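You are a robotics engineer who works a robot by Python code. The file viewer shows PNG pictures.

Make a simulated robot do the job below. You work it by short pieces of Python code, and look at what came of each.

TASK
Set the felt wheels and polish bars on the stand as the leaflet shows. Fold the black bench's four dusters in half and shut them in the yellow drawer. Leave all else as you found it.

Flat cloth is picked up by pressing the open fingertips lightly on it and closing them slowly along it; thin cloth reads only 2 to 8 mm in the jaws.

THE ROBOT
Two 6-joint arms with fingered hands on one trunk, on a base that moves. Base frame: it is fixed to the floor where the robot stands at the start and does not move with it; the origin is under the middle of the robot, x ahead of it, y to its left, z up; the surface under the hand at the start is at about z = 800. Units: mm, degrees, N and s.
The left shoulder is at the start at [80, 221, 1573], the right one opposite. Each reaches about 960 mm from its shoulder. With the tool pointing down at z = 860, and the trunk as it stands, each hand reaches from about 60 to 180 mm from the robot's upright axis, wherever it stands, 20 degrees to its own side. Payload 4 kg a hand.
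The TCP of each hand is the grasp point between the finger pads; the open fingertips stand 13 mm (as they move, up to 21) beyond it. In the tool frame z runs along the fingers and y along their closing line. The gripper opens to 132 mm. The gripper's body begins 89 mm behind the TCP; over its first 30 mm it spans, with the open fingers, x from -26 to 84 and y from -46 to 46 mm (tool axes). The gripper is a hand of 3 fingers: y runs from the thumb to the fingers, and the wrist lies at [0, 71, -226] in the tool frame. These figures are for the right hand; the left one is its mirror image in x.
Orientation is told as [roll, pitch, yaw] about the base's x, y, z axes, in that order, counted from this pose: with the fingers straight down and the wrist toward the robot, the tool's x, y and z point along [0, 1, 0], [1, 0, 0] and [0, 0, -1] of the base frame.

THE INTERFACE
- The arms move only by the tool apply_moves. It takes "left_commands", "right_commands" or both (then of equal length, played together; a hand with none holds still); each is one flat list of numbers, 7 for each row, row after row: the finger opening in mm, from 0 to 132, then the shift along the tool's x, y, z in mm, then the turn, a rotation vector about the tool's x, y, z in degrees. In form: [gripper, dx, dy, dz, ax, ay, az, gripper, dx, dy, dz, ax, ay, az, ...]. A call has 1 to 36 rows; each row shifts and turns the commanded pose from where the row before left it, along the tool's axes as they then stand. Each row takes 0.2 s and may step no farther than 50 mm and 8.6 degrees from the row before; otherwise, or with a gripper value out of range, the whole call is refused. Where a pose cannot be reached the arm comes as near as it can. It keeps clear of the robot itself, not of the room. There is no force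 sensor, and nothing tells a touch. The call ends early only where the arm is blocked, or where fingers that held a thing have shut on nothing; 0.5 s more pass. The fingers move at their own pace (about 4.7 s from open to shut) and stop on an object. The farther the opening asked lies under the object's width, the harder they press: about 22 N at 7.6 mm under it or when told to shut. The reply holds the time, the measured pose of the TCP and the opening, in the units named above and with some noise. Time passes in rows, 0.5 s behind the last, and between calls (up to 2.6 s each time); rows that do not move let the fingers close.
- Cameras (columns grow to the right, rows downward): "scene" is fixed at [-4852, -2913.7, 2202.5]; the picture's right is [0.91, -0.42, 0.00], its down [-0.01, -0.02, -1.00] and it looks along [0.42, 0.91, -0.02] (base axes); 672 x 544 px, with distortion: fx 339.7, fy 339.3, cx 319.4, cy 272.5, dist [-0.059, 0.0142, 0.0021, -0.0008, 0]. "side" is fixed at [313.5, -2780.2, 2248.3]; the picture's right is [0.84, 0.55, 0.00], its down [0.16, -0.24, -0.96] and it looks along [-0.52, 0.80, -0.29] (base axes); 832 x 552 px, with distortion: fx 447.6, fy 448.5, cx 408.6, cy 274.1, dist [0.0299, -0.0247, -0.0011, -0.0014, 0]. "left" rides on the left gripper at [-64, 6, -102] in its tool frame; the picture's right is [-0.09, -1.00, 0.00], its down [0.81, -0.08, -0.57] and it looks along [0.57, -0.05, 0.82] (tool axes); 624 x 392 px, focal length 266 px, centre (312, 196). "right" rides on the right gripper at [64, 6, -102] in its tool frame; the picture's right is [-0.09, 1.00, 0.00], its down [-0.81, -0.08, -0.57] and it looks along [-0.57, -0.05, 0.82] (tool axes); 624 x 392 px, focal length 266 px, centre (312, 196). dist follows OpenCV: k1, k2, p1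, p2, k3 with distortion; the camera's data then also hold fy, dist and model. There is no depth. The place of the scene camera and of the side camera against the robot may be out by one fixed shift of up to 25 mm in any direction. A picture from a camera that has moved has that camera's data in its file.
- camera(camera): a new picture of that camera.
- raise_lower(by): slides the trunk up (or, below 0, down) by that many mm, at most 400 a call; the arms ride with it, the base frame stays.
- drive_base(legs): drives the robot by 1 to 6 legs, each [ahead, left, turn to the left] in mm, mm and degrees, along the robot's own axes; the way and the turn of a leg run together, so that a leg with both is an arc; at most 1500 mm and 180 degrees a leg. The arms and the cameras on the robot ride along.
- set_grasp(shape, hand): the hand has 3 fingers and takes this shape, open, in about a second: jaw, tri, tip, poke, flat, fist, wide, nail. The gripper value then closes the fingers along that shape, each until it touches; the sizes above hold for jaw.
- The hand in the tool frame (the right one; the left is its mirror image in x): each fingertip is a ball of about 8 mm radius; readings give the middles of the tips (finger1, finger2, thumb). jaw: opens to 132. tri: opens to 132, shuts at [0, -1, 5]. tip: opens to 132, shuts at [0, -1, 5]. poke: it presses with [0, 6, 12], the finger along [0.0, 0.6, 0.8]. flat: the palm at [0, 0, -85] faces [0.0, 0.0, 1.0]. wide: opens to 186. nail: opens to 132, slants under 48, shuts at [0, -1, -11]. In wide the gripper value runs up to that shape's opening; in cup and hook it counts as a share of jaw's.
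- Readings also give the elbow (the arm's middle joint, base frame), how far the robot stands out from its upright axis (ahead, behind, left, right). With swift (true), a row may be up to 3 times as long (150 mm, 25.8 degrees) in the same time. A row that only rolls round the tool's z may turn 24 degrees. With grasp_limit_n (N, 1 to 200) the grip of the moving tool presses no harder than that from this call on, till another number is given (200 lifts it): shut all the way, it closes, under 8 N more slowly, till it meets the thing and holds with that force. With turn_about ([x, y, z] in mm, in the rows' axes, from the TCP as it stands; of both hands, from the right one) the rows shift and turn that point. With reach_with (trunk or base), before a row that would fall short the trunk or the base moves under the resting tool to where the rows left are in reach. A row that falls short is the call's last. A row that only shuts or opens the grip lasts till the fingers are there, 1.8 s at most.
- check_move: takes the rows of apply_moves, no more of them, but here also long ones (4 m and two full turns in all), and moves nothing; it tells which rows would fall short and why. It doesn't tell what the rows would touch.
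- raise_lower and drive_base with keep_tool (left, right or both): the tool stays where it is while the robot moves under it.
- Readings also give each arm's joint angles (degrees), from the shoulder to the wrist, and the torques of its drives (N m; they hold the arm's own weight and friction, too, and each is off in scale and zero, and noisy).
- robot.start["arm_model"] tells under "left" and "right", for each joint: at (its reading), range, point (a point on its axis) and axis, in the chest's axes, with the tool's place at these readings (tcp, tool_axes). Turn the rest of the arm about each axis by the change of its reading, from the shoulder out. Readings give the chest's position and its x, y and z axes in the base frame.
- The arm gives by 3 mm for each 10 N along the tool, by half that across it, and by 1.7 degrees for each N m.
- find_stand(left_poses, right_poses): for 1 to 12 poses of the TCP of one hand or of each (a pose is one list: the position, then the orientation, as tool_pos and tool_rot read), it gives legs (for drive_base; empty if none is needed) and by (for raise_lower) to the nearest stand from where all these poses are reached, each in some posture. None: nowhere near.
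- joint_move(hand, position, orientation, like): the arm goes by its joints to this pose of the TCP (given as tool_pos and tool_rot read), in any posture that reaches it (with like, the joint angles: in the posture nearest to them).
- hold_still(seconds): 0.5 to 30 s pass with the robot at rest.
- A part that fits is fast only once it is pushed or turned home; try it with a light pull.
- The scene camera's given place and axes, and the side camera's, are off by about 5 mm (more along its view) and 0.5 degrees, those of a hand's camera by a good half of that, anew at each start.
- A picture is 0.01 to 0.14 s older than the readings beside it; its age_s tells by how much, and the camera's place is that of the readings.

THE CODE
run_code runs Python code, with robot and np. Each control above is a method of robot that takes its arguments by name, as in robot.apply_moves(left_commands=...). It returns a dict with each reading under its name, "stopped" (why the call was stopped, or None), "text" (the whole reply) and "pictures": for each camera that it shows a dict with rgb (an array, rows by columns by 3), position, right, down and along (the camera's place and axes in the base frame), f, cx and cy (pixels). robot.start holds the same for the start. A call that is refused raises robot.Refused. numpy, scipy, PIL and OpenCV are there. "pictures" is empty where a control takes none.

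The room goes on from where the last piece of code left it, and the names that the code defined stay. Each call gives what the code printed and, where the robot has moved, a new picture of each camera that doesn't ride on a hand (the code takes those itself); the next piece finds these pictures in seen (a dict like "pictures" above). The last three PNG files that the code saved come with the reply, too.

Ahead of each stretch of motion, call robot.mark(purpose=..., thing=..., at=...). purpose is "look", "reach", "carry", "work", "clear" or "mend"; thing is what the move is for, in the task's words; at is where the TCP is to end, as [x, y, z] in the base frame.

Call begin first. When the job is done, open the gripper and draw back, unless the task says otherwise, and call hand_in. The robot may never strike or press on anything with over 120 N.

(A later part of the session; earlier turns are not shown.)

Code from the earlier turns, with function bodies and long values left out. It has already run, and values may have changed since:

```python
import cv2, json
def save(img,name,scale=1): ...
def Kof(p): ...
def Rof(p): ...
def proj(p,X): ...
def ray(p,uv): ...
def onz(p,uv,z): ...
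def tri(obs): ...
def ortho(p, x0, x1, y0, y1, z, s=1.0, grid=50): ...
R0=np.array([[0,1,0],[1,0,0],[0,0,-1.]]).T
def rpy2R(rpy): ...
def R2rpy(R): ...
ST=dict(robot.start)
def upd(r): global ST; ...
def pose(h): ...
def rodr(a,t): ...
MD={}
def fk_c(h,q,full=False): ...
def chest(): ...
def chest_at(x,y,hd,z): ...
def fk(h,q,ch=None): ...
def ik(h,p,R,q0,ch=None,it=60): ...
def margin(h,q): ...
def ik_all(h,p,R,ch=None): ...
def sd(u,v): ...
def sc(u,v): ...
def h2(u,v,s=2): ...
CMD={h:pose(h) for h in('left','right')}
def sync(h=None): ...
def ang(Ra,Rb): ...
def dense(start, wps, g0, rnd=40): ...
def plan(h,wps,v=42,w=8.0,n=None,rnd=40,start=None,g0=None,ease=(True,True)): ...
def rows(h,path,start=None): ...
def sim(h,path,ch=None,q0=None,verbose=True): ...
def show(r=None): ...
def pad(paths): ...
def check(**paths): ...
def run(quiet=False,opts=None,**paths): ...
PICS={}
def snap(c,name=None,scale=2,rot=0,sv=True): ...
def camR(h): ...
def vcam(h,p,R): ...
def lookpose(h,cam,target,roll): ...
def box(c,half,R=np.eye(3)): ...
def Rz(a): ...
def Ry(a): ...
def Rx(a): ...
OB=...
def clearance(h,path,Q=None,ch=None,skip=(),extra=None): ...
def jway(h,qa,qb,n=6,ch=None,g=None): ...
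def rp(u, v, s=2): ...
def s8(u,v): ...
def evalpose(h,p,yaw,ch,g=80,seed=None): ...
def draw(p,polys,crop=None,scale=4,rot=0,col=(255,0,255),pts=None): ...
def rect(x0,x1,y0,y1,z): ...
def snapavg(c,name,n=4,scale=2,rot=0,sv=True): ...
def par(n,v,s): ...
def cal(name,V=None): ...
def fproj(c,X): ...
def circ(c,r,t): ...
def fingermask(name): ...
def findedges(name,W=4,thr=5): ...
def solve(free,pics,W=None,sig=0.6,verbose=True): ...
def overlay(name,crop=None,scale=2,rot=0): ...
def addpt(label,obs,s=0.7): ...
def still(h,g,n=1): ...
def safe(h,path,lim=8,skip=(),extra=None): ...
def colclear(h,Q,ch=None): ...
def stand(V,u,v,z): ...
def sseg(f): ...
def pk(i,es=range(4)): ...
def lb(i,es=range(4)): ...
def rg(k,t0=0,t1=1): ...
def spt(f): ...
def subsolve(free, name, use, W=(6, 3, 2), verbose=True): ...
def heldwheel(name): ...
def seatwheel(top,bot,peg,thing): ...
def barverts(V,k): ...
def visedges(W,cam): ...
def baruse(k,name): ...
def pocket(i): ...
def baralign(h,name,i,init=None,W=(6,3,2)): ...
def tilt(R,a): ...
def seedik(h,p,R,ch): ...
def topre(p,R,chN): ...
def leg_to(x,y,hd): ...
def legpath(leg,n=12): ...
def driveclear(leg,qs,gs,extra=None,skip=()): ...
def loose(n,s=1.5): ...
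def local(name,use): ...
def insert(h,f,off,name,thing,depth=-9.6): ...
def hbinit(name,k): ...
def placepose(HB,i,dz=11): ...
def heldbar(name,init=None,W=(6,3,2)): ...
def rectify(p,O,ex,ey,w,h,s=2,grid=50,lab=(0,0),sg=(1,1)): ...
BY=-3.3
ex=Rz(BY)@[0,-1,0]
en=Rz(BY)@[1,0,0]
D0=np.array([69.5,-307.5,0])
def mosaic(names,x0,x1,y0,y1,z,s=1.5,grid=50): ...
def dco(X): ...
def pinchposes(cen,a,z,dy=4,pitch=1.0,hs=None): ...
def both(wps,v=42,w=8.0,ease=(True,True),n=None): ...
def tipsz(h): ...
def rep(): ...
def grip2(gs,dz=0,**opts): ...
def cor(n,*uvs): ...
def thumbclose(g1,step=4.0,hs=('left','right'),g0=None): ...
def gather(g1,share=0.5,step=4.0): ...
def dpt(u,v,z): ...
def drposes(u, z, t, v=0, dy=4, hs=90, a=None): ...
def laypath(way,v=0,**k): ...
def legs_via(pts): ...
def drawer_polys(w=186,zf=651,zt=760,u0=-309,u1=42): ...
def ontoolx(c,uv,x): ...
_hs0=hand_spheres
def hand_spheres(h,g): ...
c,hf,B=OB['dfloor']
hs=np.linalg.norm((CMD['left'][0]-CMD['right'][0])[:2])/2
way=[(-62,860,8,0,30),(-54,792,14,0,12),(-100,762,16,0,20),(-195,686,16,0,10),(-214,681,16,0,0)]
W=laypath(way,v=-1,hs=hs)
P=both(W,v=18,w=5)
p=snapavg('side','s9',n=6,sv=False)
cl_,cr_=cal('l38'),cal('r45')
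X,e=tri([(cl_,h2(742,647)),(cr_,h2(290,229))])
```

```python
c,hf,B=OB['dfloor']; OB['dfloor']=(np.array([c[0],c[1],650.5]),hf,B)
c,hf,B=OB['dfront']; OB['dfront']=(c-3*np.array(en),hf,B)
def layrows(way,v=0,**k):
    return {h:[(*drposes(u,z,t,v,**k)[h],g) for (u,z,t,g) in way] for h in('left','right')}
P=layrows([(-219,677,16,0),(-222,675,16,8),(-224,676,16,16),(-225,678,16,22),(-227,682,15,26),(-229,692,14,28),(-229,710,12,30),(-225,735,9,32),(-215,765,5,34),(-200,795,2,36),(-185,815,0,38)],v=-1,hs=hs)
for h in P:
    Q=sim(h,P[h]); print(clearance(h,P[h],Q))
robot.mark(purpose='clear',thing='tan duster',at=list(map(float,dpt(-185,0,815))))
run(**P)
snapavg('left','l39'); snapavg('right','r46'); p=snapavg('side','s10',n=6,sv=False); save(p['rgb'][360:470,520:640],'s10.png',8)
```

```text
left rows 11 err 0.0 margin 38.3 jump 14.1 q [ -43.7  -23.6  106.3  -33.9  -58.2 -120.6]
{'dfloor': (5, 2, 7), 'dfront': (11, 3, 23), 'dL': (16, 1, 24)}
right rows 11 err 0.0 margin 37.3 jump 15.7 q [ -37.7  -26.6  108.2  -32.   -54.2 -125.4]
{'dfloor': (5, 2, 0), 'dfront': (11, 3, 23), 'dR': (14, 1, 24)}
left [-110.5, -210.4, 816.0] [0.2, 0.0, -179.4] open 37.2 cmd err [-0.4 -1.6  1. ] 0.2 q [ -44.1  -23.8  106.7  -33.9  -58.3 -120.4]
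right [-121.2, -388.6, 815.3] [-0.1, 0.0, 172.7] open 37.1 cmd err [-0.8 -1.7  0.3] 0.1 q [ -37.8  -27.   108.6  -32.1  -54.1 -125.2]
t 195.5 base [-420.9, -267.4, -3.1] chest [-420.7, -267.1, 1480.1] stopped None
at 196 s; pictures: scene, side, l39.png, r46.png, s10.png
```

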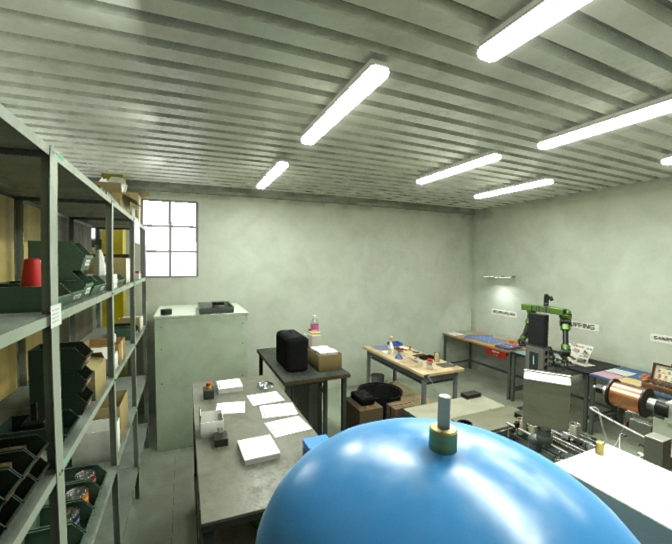

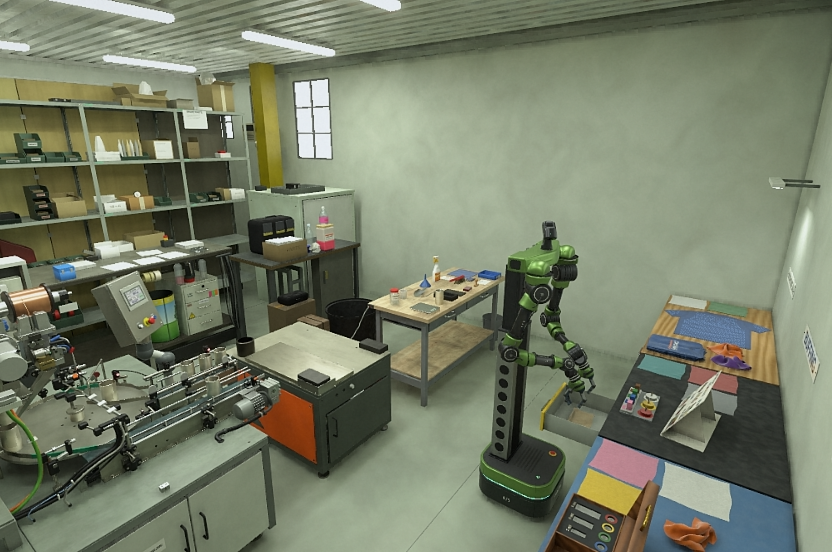

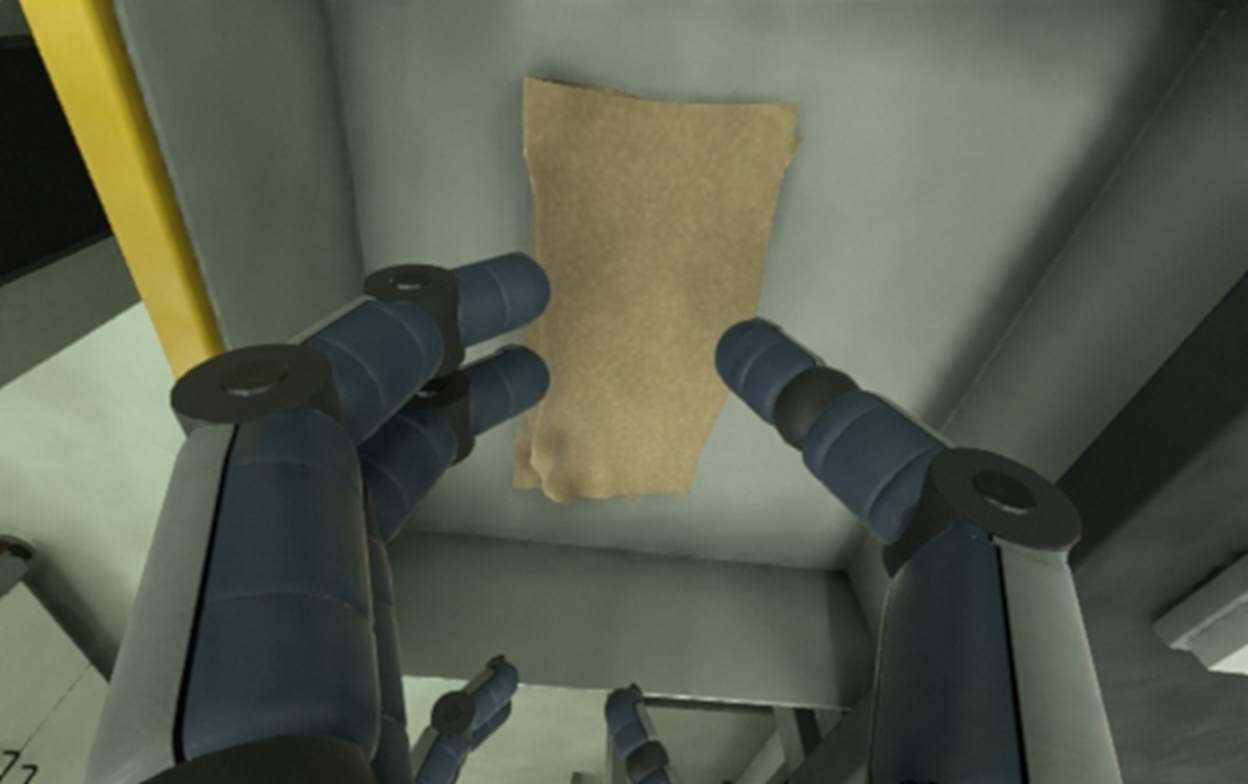

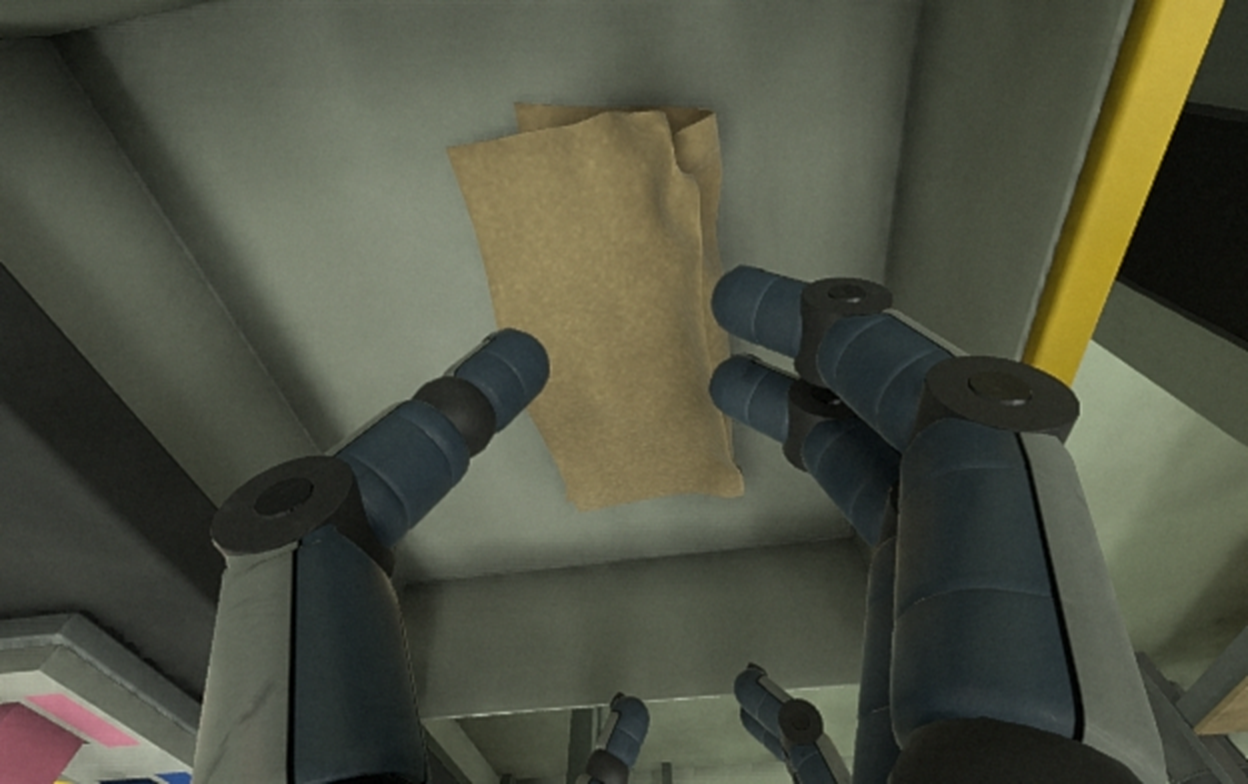

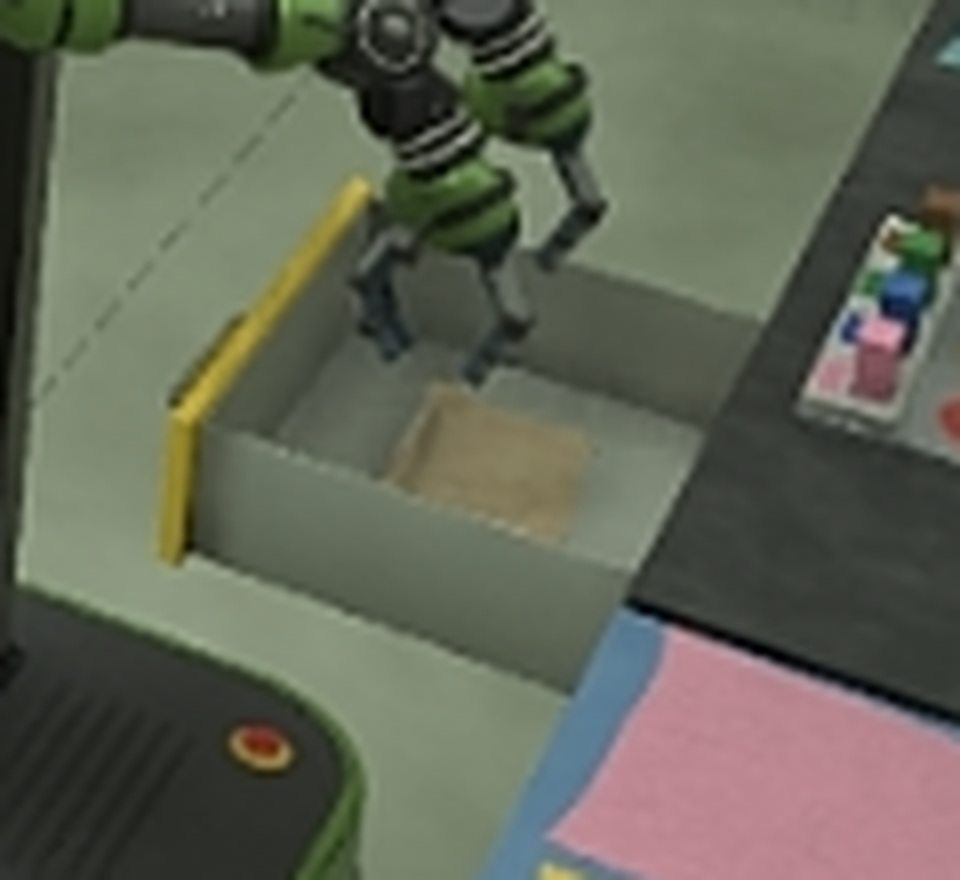

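```python
cl_,cr_=cal('l39'),cal('r46')
def dortho(c,z,u0=-320,u1=50,v0=-200,v1=200,s=2.5):
    us=np.arange(u1,u0,-1/s); vs=np.arange(v1,v0,-1/s); U,V=np.meshgrid(us,vs,indexing='ij')
    X=np.array([D0[0],D0[1],z])+U[...,None]*np.array(en)-V[...,None]*np.array(ex)
    uv=proj(c,X).astype(np.float32); im=np.ascontiguousarray(cv2.remap(c['rgb'],uv[...,0],uv[...,1],cv2.INTER_CUBIC))
    for u in np.arange(np.ceil(u0/50)*50,u1,50):
        r=int((u1-u)*s); im[r]=im[r]*0.75+[0,60,60]; cv2.putText(im,str(int(u)),(2,r-2),0,.4,(255,255,0),1)
    for v in np.arange(np.ceil(v0/50)*50,v1,50):
        k=int((v1-v)*s); im[:,k]=im[:,k]*0.75+[0,60,60]; cv2.putText(im,str(int(v)),(k+2,12),0,.4,(255,255,0),1)
    return im
save(np.vstack([dortho(cl_,656,-280,-70,-170,170,3),dortho(cr_,656,-280,-70,-170,170,3)]),'m.png')
save(PICS['r46']['rgb'][35:135,215:375],'a.png',7)
for nm,a,b in[('R top corner',(690,493),(448,149)),('R fold corner',(514,487),(715,111)),('L fold',(525,77),(743,495)),('L top corner',(797,103),(583,510)),('R ripple',(560,501),(662,112))]:
    X,e=tri([(cl_,h2(*a)),(cr_,h2(*b))]); print(nm,dco(X),e)
print('R bottom',dco(onz(cr_,h2(516,103),654)),'L bottom',dco(onz(cl_,h2(801,139),654)))
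```

```text
R top corner [-106.9 -119.7  653.4] [array([-0.5, -0.2]), array([-0.8,  0.2])]
R fold corner [-227.  -117.8  667.8] [array([-0.2, -0. ]), array([-0.3,  0.1])]
L fold [-232.   116.6  664.5] [array([0.3, 0.1]), array([ 0.2, -0. ])]
L top corner [-118.5  124.4  654.5] [array([-1.4, -0.3]), array([-0.8,  0.3])]
R ripple [-200.5 -121.5  672.6] [array([-3.6, -0.2]), array([-5.7,  1.3])]
R bottom [-143.6 -132.8  654. ] L bottom [-110.3  111.   654. ]
at 196 s; pictures: m.png, a.png
```

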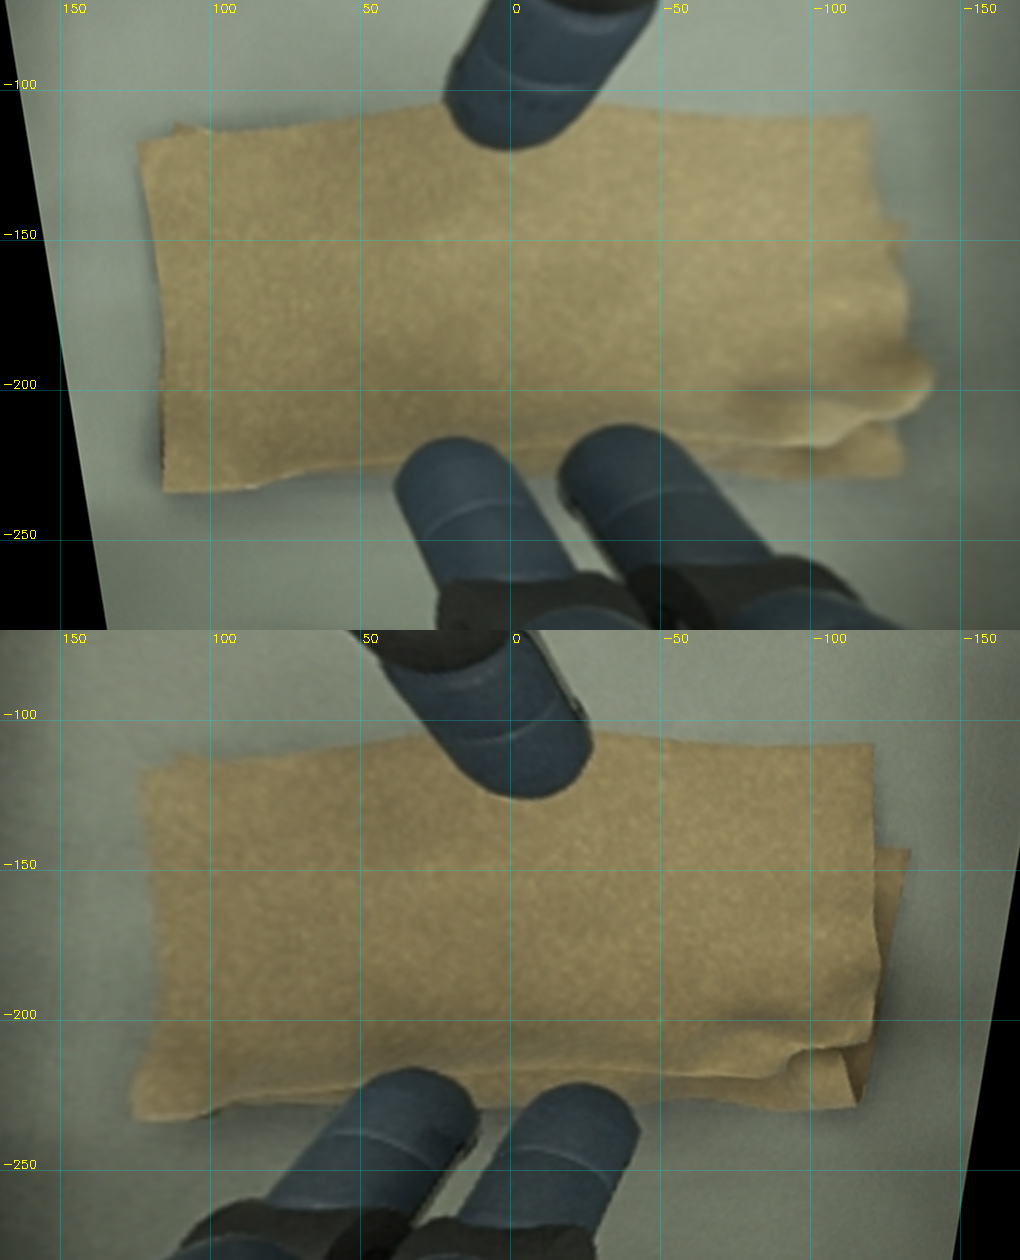

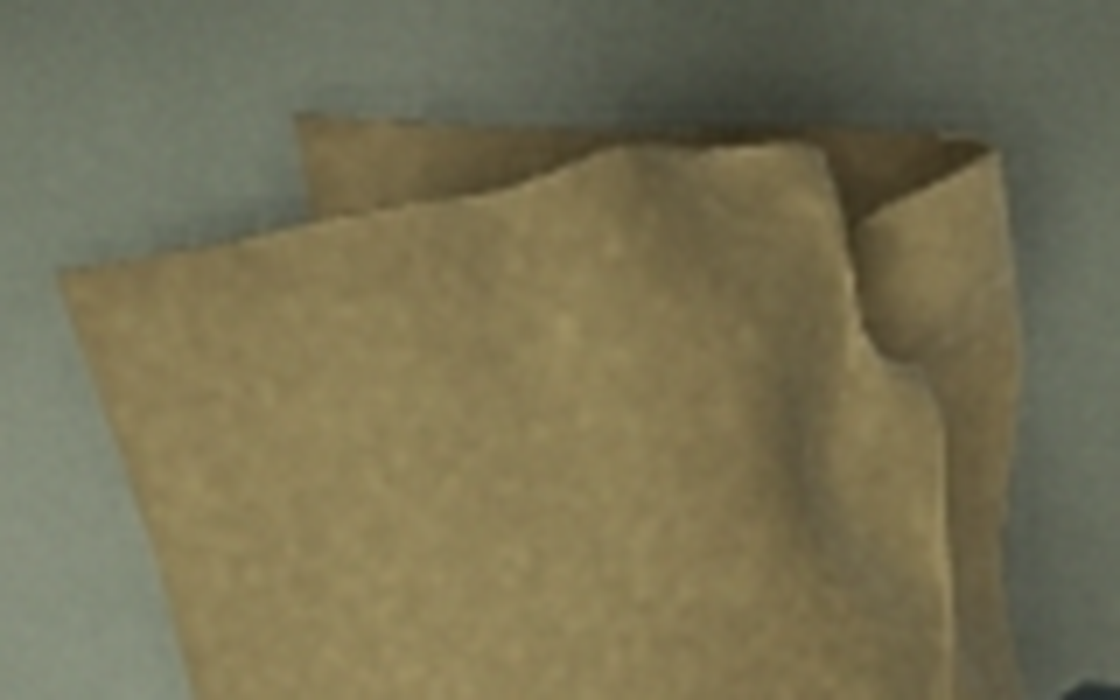

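```python
def dr1(h,u,v,z,t=0,yaw=0,roll=0):
    return dpt(u,v,z),Rz(BY)@Rx(roll)@Ry(-t)@Rz(180+yaw)@R0
print('free err',pose('right')[0]-CMD['right'][0])
path=plan('right',[(*dr1('right',-165,-86,700,0,0),12,15),(*dr1('right',-165,-86,671,0,0),12,0)],v=26)
Q=sim('right',path); print(clearance('right',path,Q))
robot.mark(purpose='mend',thing='tan duster (even up the fold)',at=list(map(float,dpt(-165,-86,667))))
run(right=path); rep()
snapavg('right','r47');
```

```text
free err [-0.8 -1.7  0.3]
right rows 7 err 0.0 margin 40.1 jump 6.7 q [ -34.3  -14.5   73.   -44.1  -31.6 -112.6]
{'dfloor': (4, 6, 0), 'dR': (19, 6, 24)}
left [-110.8, -210.0, 815.8] [0.2, 0.0, -179.3] open 37.2 cmd err [-0.7 -1.2  0.8] 0.2 q [ -44.2  -23.9  106.7  -34.   -58.3 -120.2]
right [-100.5, -385.0, 671.4] [-0.4, -0.1, 176.6] open 12.0 cmd err [-0.3 -1.1  0.4] 0.4 q [ -34.   -14.9   73.5  -43.6  -31.3 -113. ]
t 197.5 base [-420.9, -267.4, -3.1] chest [-420.7, -267.0, 1480.1] stopped None
left z 815.8 err [-0.7 -1.2  0.8] open 37.2 tips [[-11.8, 27.1, 5.4], [12.1, 26.4, 5.0], [0.1, -27.7, 4.0]] bottoms [802.4 802.8 803.8] tq [1.27, 6.35]
right z 671.4 err [-0.3 -1.1  0.4] open 12.0 tips [[12.2, 14.3, 5.2], [-12.3, 13.7, 5.4], [0.1, -15.7, 3.5]] bottoms [658.1 658.1 659.9] tq [2.85, 5.21]
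at 198 s; pictures: scene, side, r47.png
```

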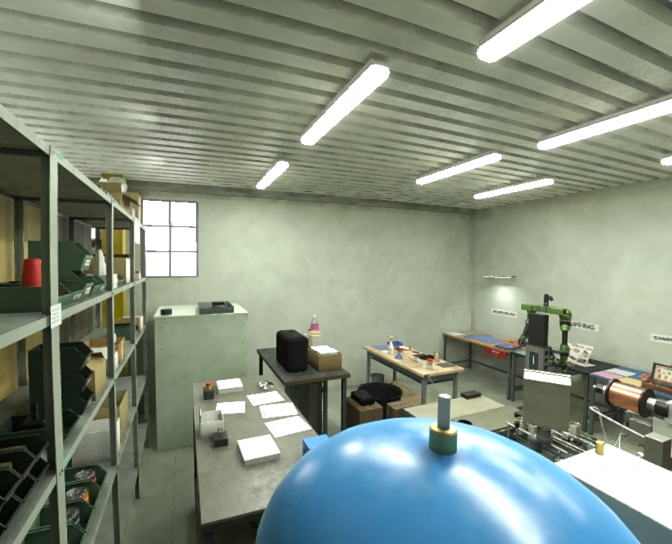

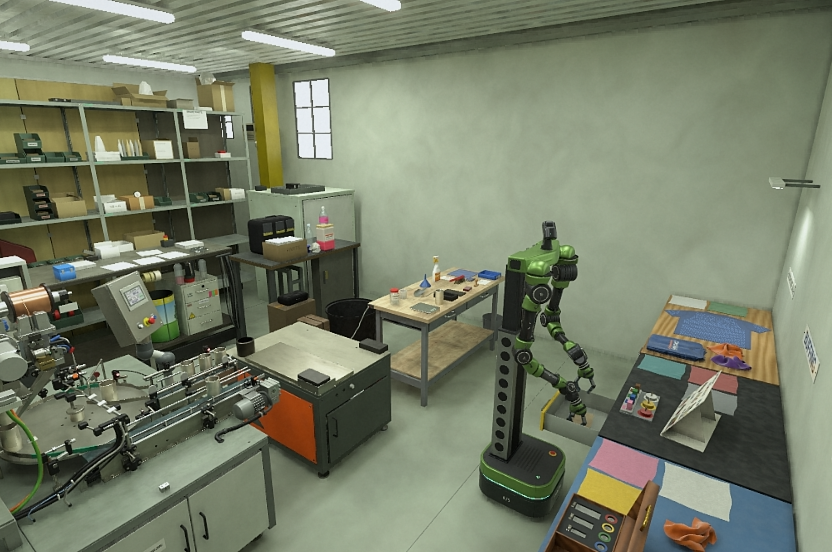

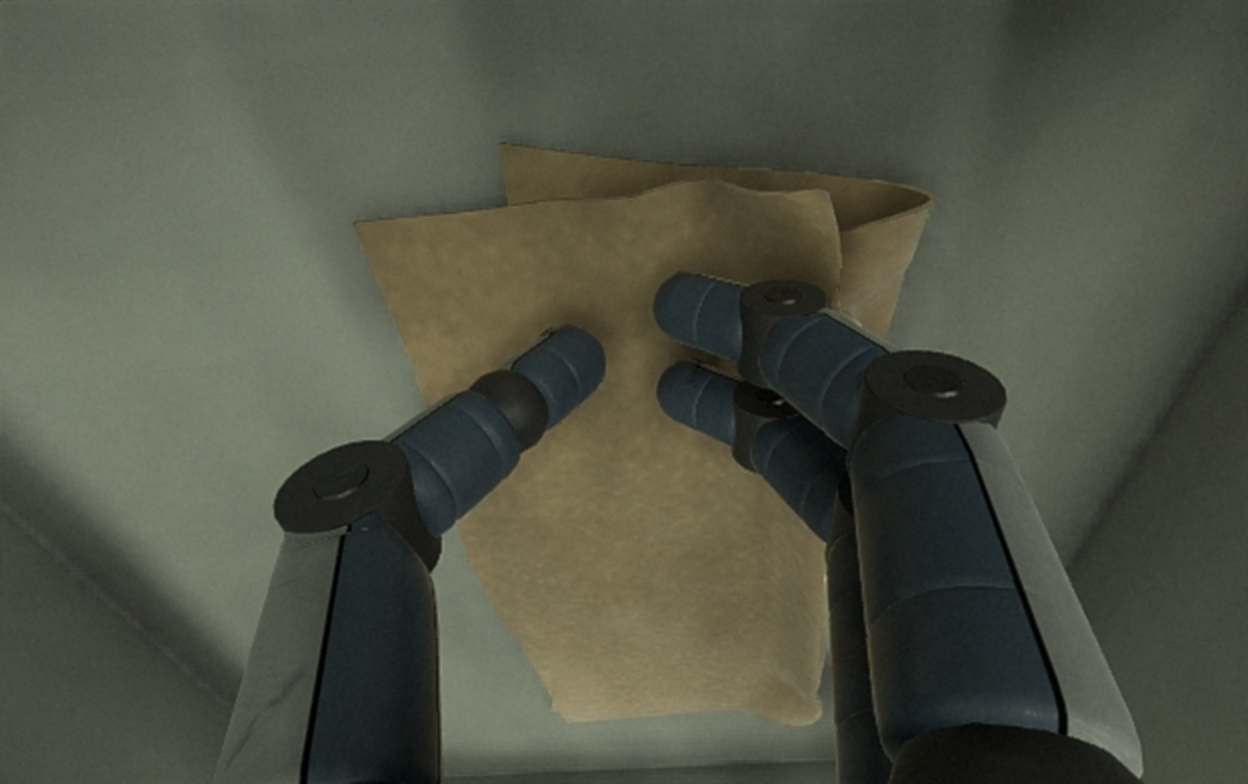

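```python
c0=cal('r47')
print('before',dco(onz(c0,h2(355,222),654)),dco(onz(c0,h2(501,143),654)))
run(right=[(*dr1('right',-165,-86,668,0,0),12),(*dr1('right',-165,-86,666,0,0),12),(*dr1('right',-168,-86.5,666,0,0),12),(*dr1('right',-172.5,-87.5,666,0,0),12),(*dr1('right',-177,-88.5,666,0,0),12)],quiet=True); rep()
snapavg('right','r48');
```

```text
before [-107.1 -120.1  654. ] [-142.8 -132.8  654. ]
left z 815.8 err [-0.9 -1.1  0.8] open 37.2 tips [[-11.8, 27.1, 5.4], [12.1, 26.4, 5.0], [0.1, -27.7, 4.0]] bottoms [802.3 802.8 803.8] tq [0.98, 6.48]
right z 669.7 err [ 1.5 -0.   3.7] open 11.1 tips [[11.0, 12.5, 4.3], [-12.3, 13.7, 5.4], [0.1, -15.7, 3.5]] bottoms [657.3 656.3 658.3] tq [-1.45, 1.91]
at 199 s; pictures: scene, side, r48.png
```

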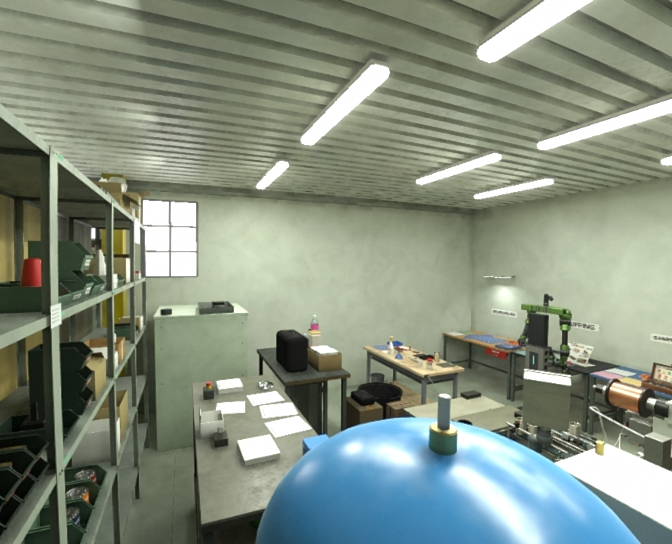

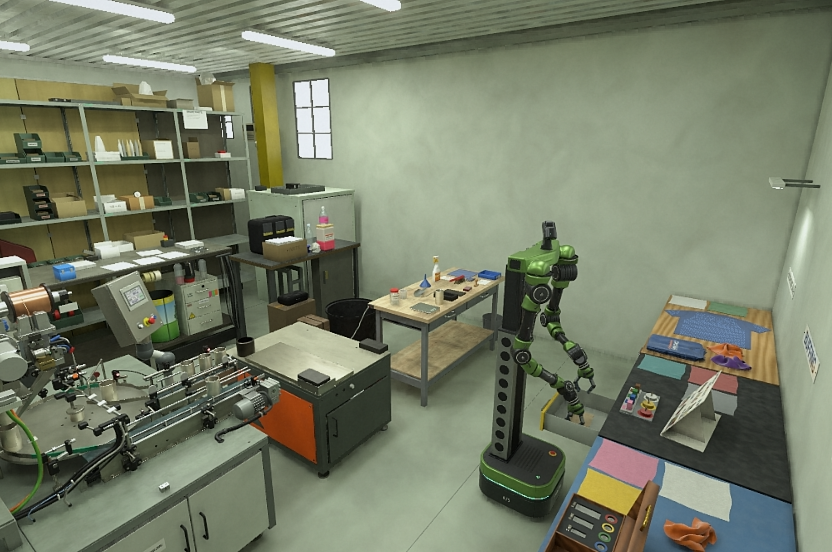

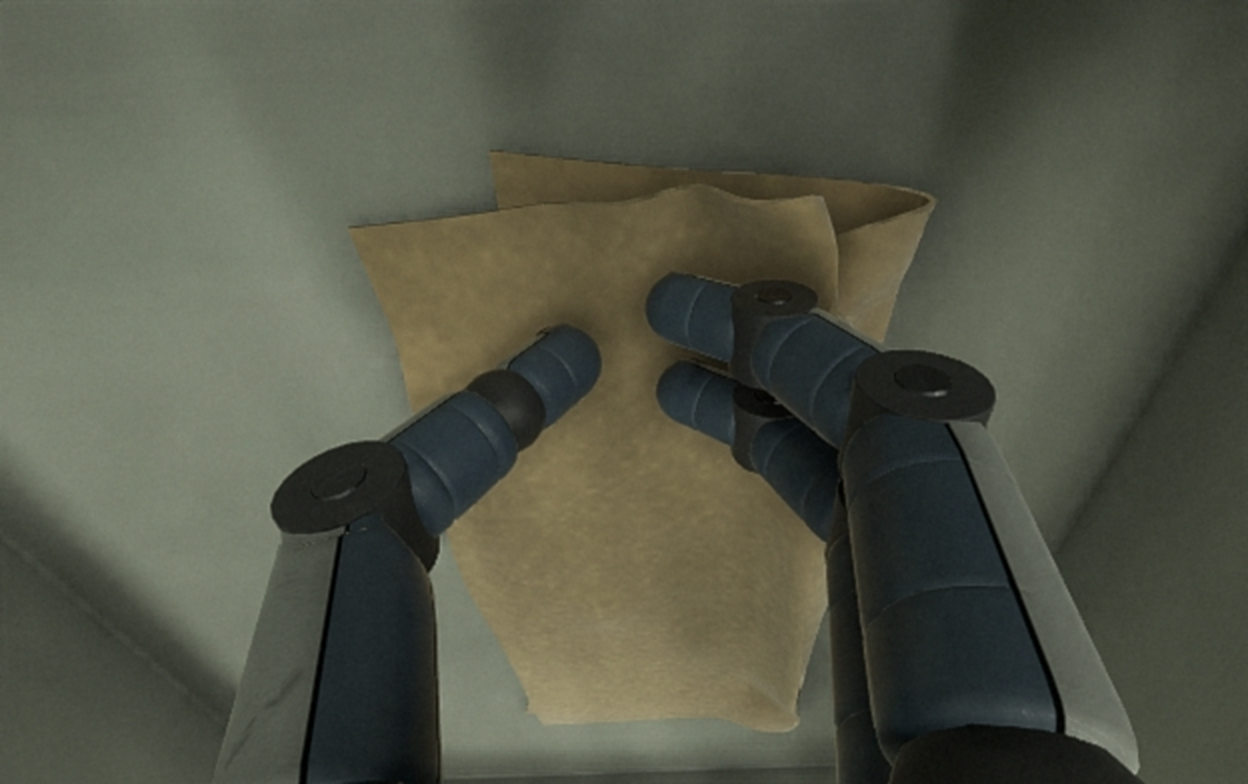

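```python
c0,c1,c2=cal('r46'),cal('r47'),cal('r48')
for nm,a,b in[('crest',(663,112),(826,192)),('loop top',(715,111),(932,199)),('valley',(675,134),(842,232)),('hump',(607,112),(708,181))]:
    X,e=tri([(c0,h2(*a)),(c1,h2(*b))]); print(nm,dco(X),e)
print('after',dco(onz(c2,h2(349,228),654)),dco(onz(c2,h2(490,151),654)))
save(PICS['r48']['rgb'][60:200,300:490],'a.png',6)
snapavg('left','l40',sv=False); save(PICS['l40']['rgb'][150:300,220:400],'b.png',6)
```

```text
crest [-205.8 -120.5  666.1] [array([-0.1,  0.2]), array([ 0.3, -0.5])]
loop top [-227.6 -116.8  664.3] [array([-0.2,  0.5]), array([ 0.6, -1.1])]
valley [-210.2 -111.5  665.1] [array([ 0.1, -0.3]), array([-0.4,  0.6])]
hump [-182.9 -124.8  667.4] [array([ 0.1, -0.2]), array([-0.2,  0.4])]
after [-116.2 -120.3  654. ] [-150.8 -132.9  654. ]
at 199 s; pictures: a.png, b.png
```

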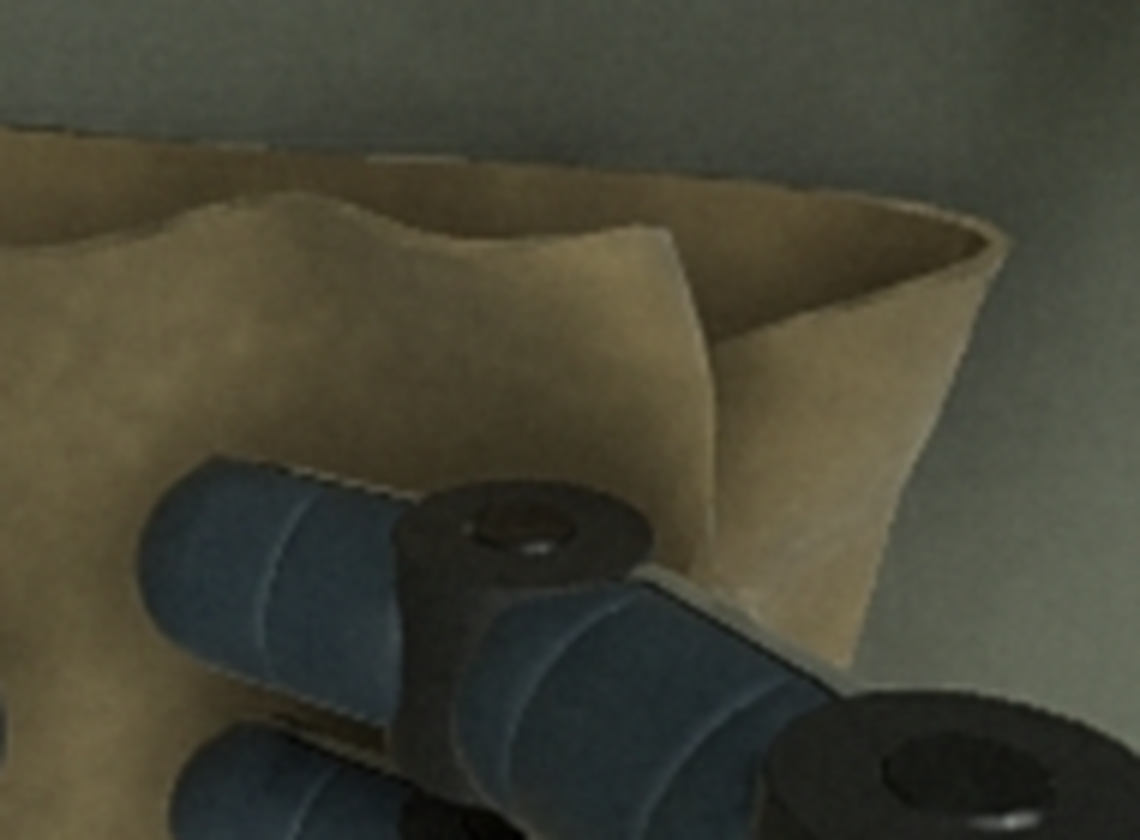

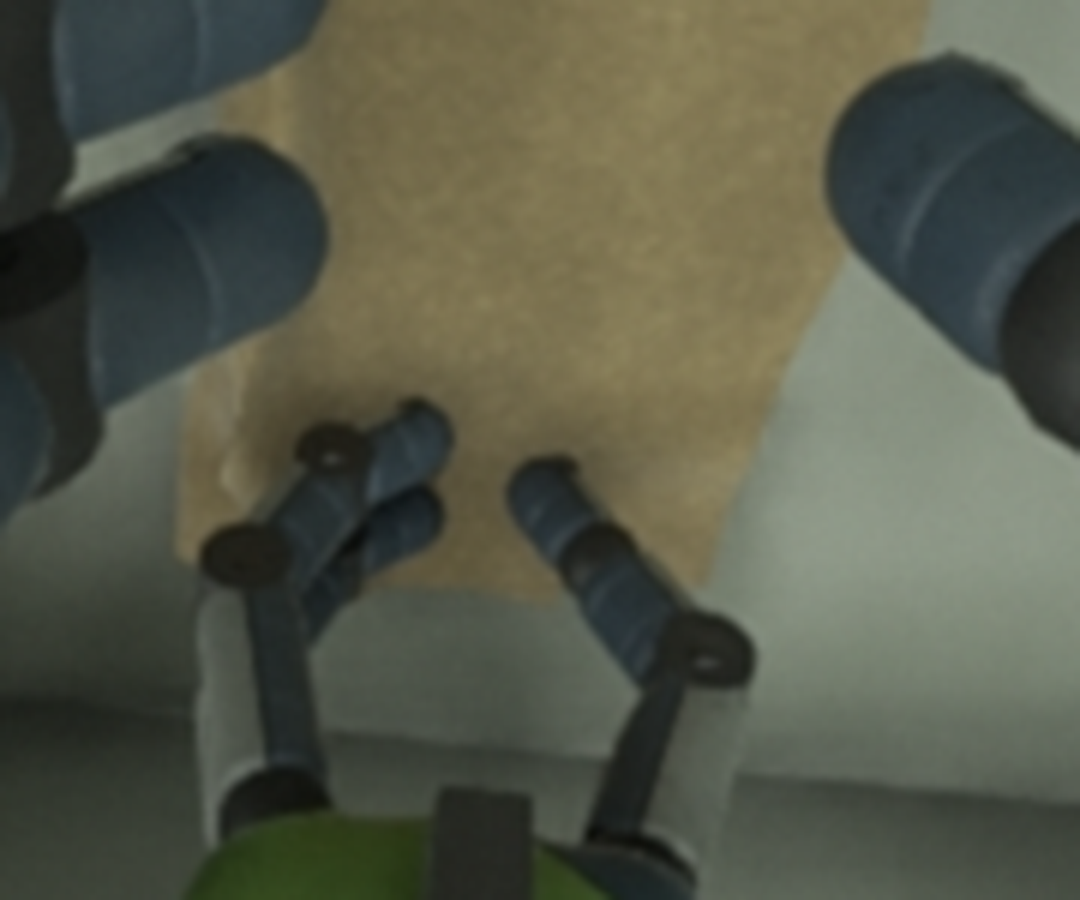

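```python
TH=np.array([0.1,-15.7,3.5])
def thumb_at(u,v,zb,t=-16,roll=-8):
    R=Rz(BY)@Rx(roll)@Ry(-t)@Rz(180)@R0
    return dpt(u,v,zb+8)-R@TH,R
p,R=thumb_at(-120,-98,653); print(R[:,2],[dco(p+R@np.array(x))-[0,0,8] for x in ST['right_fingertips']])
up=(CMD['right'][0]+[0,0,12],CMD['right'][1])
path=plan('right',[(*up,12,4),(*thumb_at(-120.5,-98,666),12,4),(*thumb_at(-120.5,-98,657),12,0)],v=16,w=6)
path+=[(*thumb_at(-120.5,-98,653),12)]+[(*thumb_at(-120.5-k*4.6,-98-k*0.9,653),12) for k in range(1,6)]
Q=sim('right',path); print(clearance('right',path,Q))
run(right=path,quiet=True); rep()
snapavg('right','r49');
```

```text
[-0.3 -0.1 -1. ] [array([-147.3, -107.8,  661.5]), array([-148.8,  -84.8,  657.5]), array([-120.,  -98.,  653.])]
right rows 12 err 0.0 margin 32.6 jump 9.5 q [ -28.9   -4.9   65.5  -25.6  -45.6 -136.9]
{'dfloor': (-2, 6, 14), 'dR': (17, 0, 24), 'table': (41, 4, 21)}
left z 815.7 err [-0.7 -0.9  0.7] open 37.2 tips [[-11.8, 27.1, 5.4], [12.1, 26.4, 5.0], [0.1, -27.7, 4.0]] bottoms [802.3 802.7 803.7] tq [1.2, 6.3]
right z 672.8 err [ 3.3 -0.   4.2] open 12.3 tips [[12.0, 14.1, 4.7], [-12.3, 13.7, 5.4], [0.1, -15.7, 3.5]] bottoms [665.7 661.6 657.3] tq [0.21, 1.43]
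at 202 s; pictures: scene, side, r49.png
```

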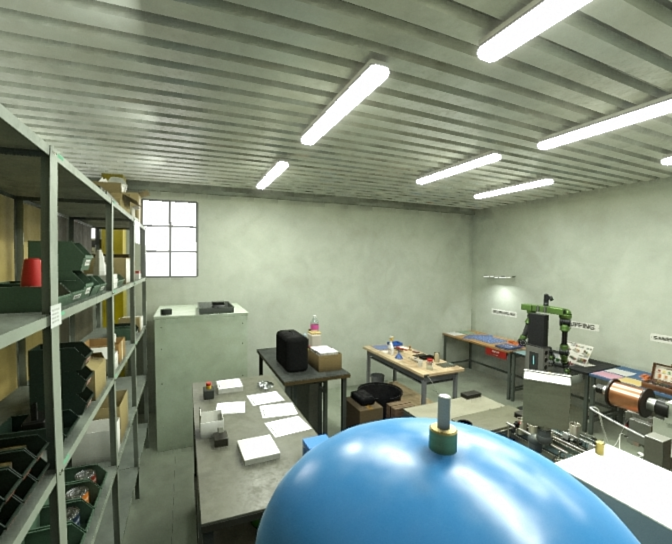

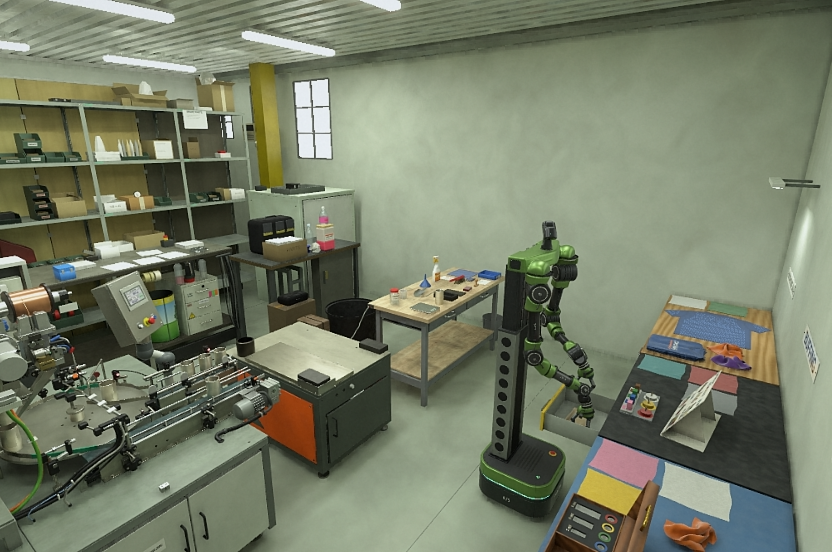

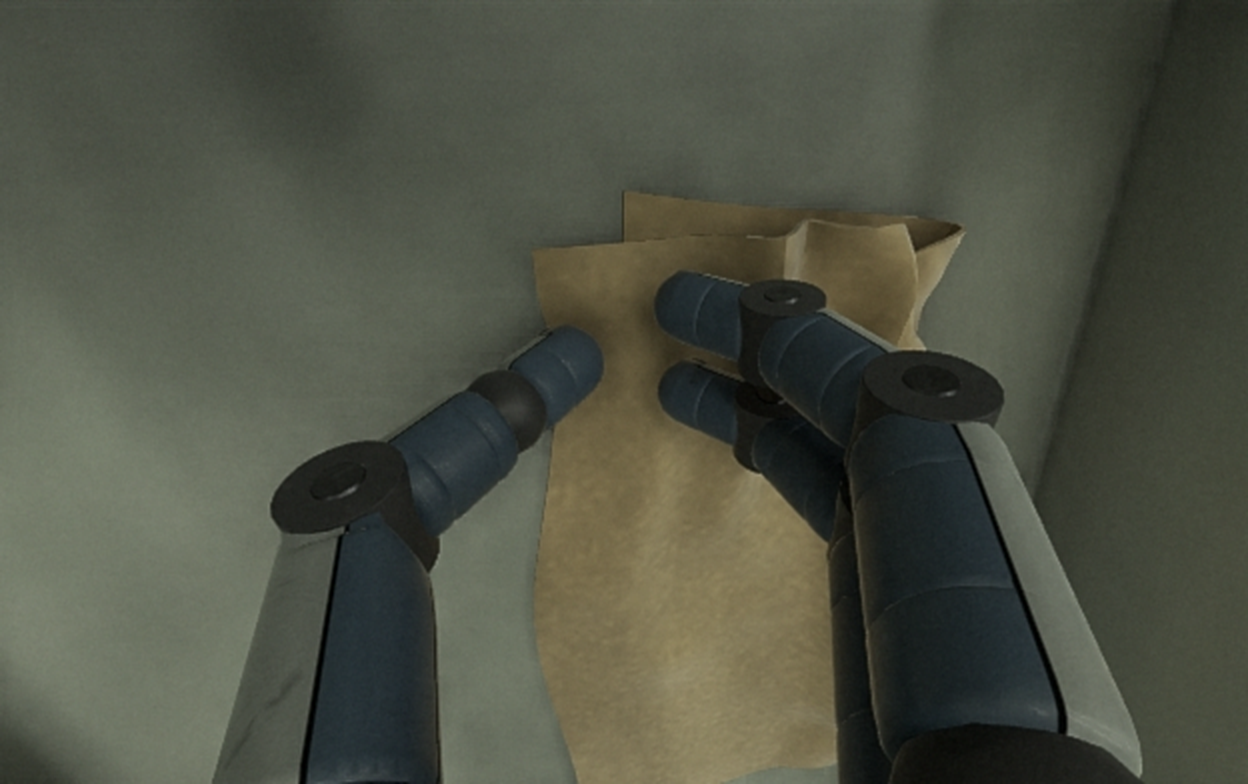

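```python
c2=cal('r49')
for z in (654,655.5): print(z,'top',dco(onz(c2,h2(532,251),z)),'bottom',dco(onz(c2,h2(624,192),z)))
print('loop',dco(onz(c2,h2(962,230),665)),'crest',dco(onz(c2,h2(905,224),667)),'hump',dco(onz(c2,h2(806,220),672)))
p,R=pose('right'); print('thumb',dco(p+R@TH))
snapavg('left','l41'); save(dortho(c2,655,-280,-70,-170,170,3),'m.png')
```

```text
654 top [-139.4 -126.6  654. ] bottom [-162.6 -135.8  654. ]
655.5 top [-139.3 -126.9  655.5] bottom [-162.2 -136.   655.5]
loop [-247.1 -114.3  665. ] crest [-228.  -119.3  667. ] hump [-198. -126.  672.]
thumb [-140.1 -102.3  665.3]
at 202 s; pictures: l41.png, m.png
```

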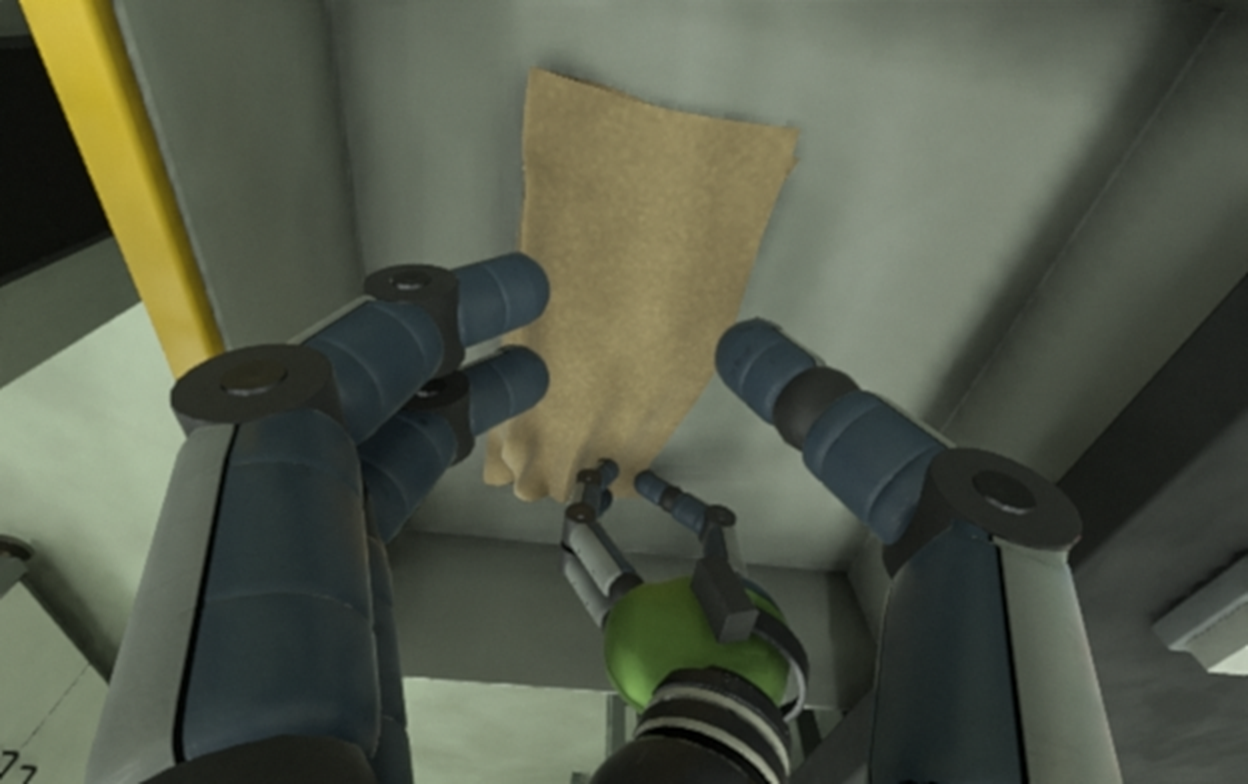

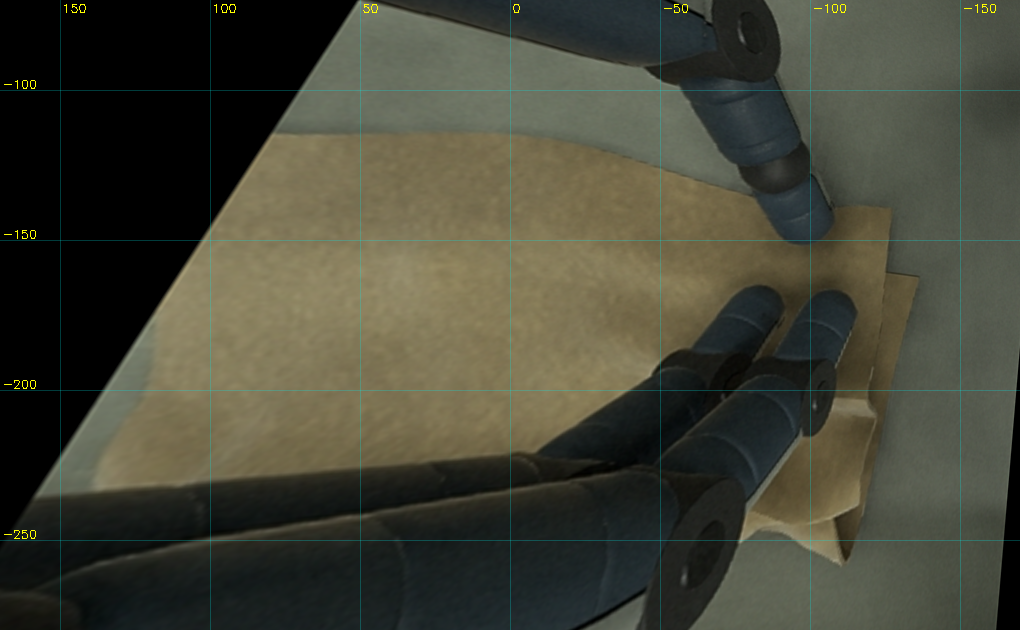

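```python
DU={'teal':((254,412),-5),'grey':((521,126),-6.5),'red':((537,398),-2.5)}
for nm,(cen,a) in DU.items():
    for bx in ((-215,) if nm!='grey' else (-190,-150)):
      for cz in(1480,1440,1400):
        hd=BY; by=cen[1]+(bx-cen[0])*np.tan(np.radians(hd)); ch=chest_at(bx,by,hd,cz); o=[]
        for z in(811,950):
            for h,(p,R) in pinchposes(cen,a,z).items():
                q,e=seedik(h,p,R,ch); o.append((h[0],z,round(e,1),round(margin(h,q)),round(q[3])))
        print(nm,bx,round(by),cz,o)
print(MD['left']['rng'])
```

```text
teal -215 439 1480 [('l', 811, np.float64(0.0), 24, 89), ('r', 811, np.float64(0.0), 29, 89), ('l', 950, np.float64(0.0), 16, 112), ('r', 950, np.float64(0.0), 20, 112)]
teal -215 439 1440 [('l', 811, np.float64(0.0), 22, 96), ('r', 811, np.float64(0.0), 26, 97), ('l', 950, np.float64(0.0), 14, 117), ('r', 950, np.float64(0.0), 18, 117)]
teal -215 439 1400 [('l', 811, np.float64(0.0), 19, 103), ('r', 811, np.float64(0.0), 24, 104), ('l', 950, np.float64(0.0), 13, 121), ('r', 950, np.float64(0.0), 16, 122)]
grey -190 167 1480 [('l', 811, np.float64(24.2), 8, 10), ('r', 811, np.float64(38.1), 16, 18), ('l', 950, np.float64(0.0), 9, 59), ('r', 950, np.float64(0.0), 17, 62)]
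grey -190 167 1440 [('l', 811, np.float64(0.0), 16, 30), ('r', 811, np.float64(0.0), 25, 36), ('l', 950, np.float64(0.0), 7, 66), ('r', 950, np.float64(0.0), 15, 68)]
grey -190 167 1400 [('l', 811, np.float64(0.0), 12, 46), ('r', 811, np.float64(0.0), 21, 49), ('l', 950, np.float64(0.0), 6, 71), ('r', 950, np.float64(0.0), 13, 73)]
grey -150 165 1480 [('l', 811, np.float64(0.0), 18, 37), ('r', 811, np.float64(0.0), 28, 41), ('l', 950, np.float64(0.0), 9, 71), ('r', 950, np.float64(0.0), 17, 74)]
grey -150 165 1440 [('l', 811, np.float64(0.0), 14, 51), ('r', 811, np.float64(0.0), 23, 54), ('l', 950, np.float64(0.0), 8, 77), ('r', 950, np.float64(0.0), 15, 79)]
grey -150 165 1400 [('l', 811, np.float64(0.0), 11, 61), ('r', 811, np.float64(0.0), 20, 63), ('l', 950, np.float64(0.0), 6, 82), ('r', 950, np.float64(0.0), 13, 84)]
red -215 441 1480 [('l', 811, np.float64(53.4), 8, 10), ('r', 811, np.float64(54.1), 8, 10), ('l', 950, np.float64(0.0), 15, 44), ('r', 950, np.float64(0.0), 13, 44)]
red -215 441 1440 [('l', 811, np.float64(29.5), 8, 10), ('r', 811, np.float64(30.6), 8, 10), ('l', 950, np.float64(0.0), 13, 53), ('r', 950, np.float64(0.0), 11, 52)]
red -215 441 1400 [('l', 811, np.float64(0.0), 15, 17), ('r', 811, np.float64(0.6), 10, 12), ('l', 950, np.float64(0.0), 11, 59), ('r', 950, np.float64(0.0), 9, 58)]
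[[-107.  107.]
 [ -66.  124.]
 [   0.    0.]
 [   2.  147.]
 [-164.  164.]
 [-115.  115.]
 [-172.  172.]]
at 202 s; pictures: none, as the robot has not moved
```

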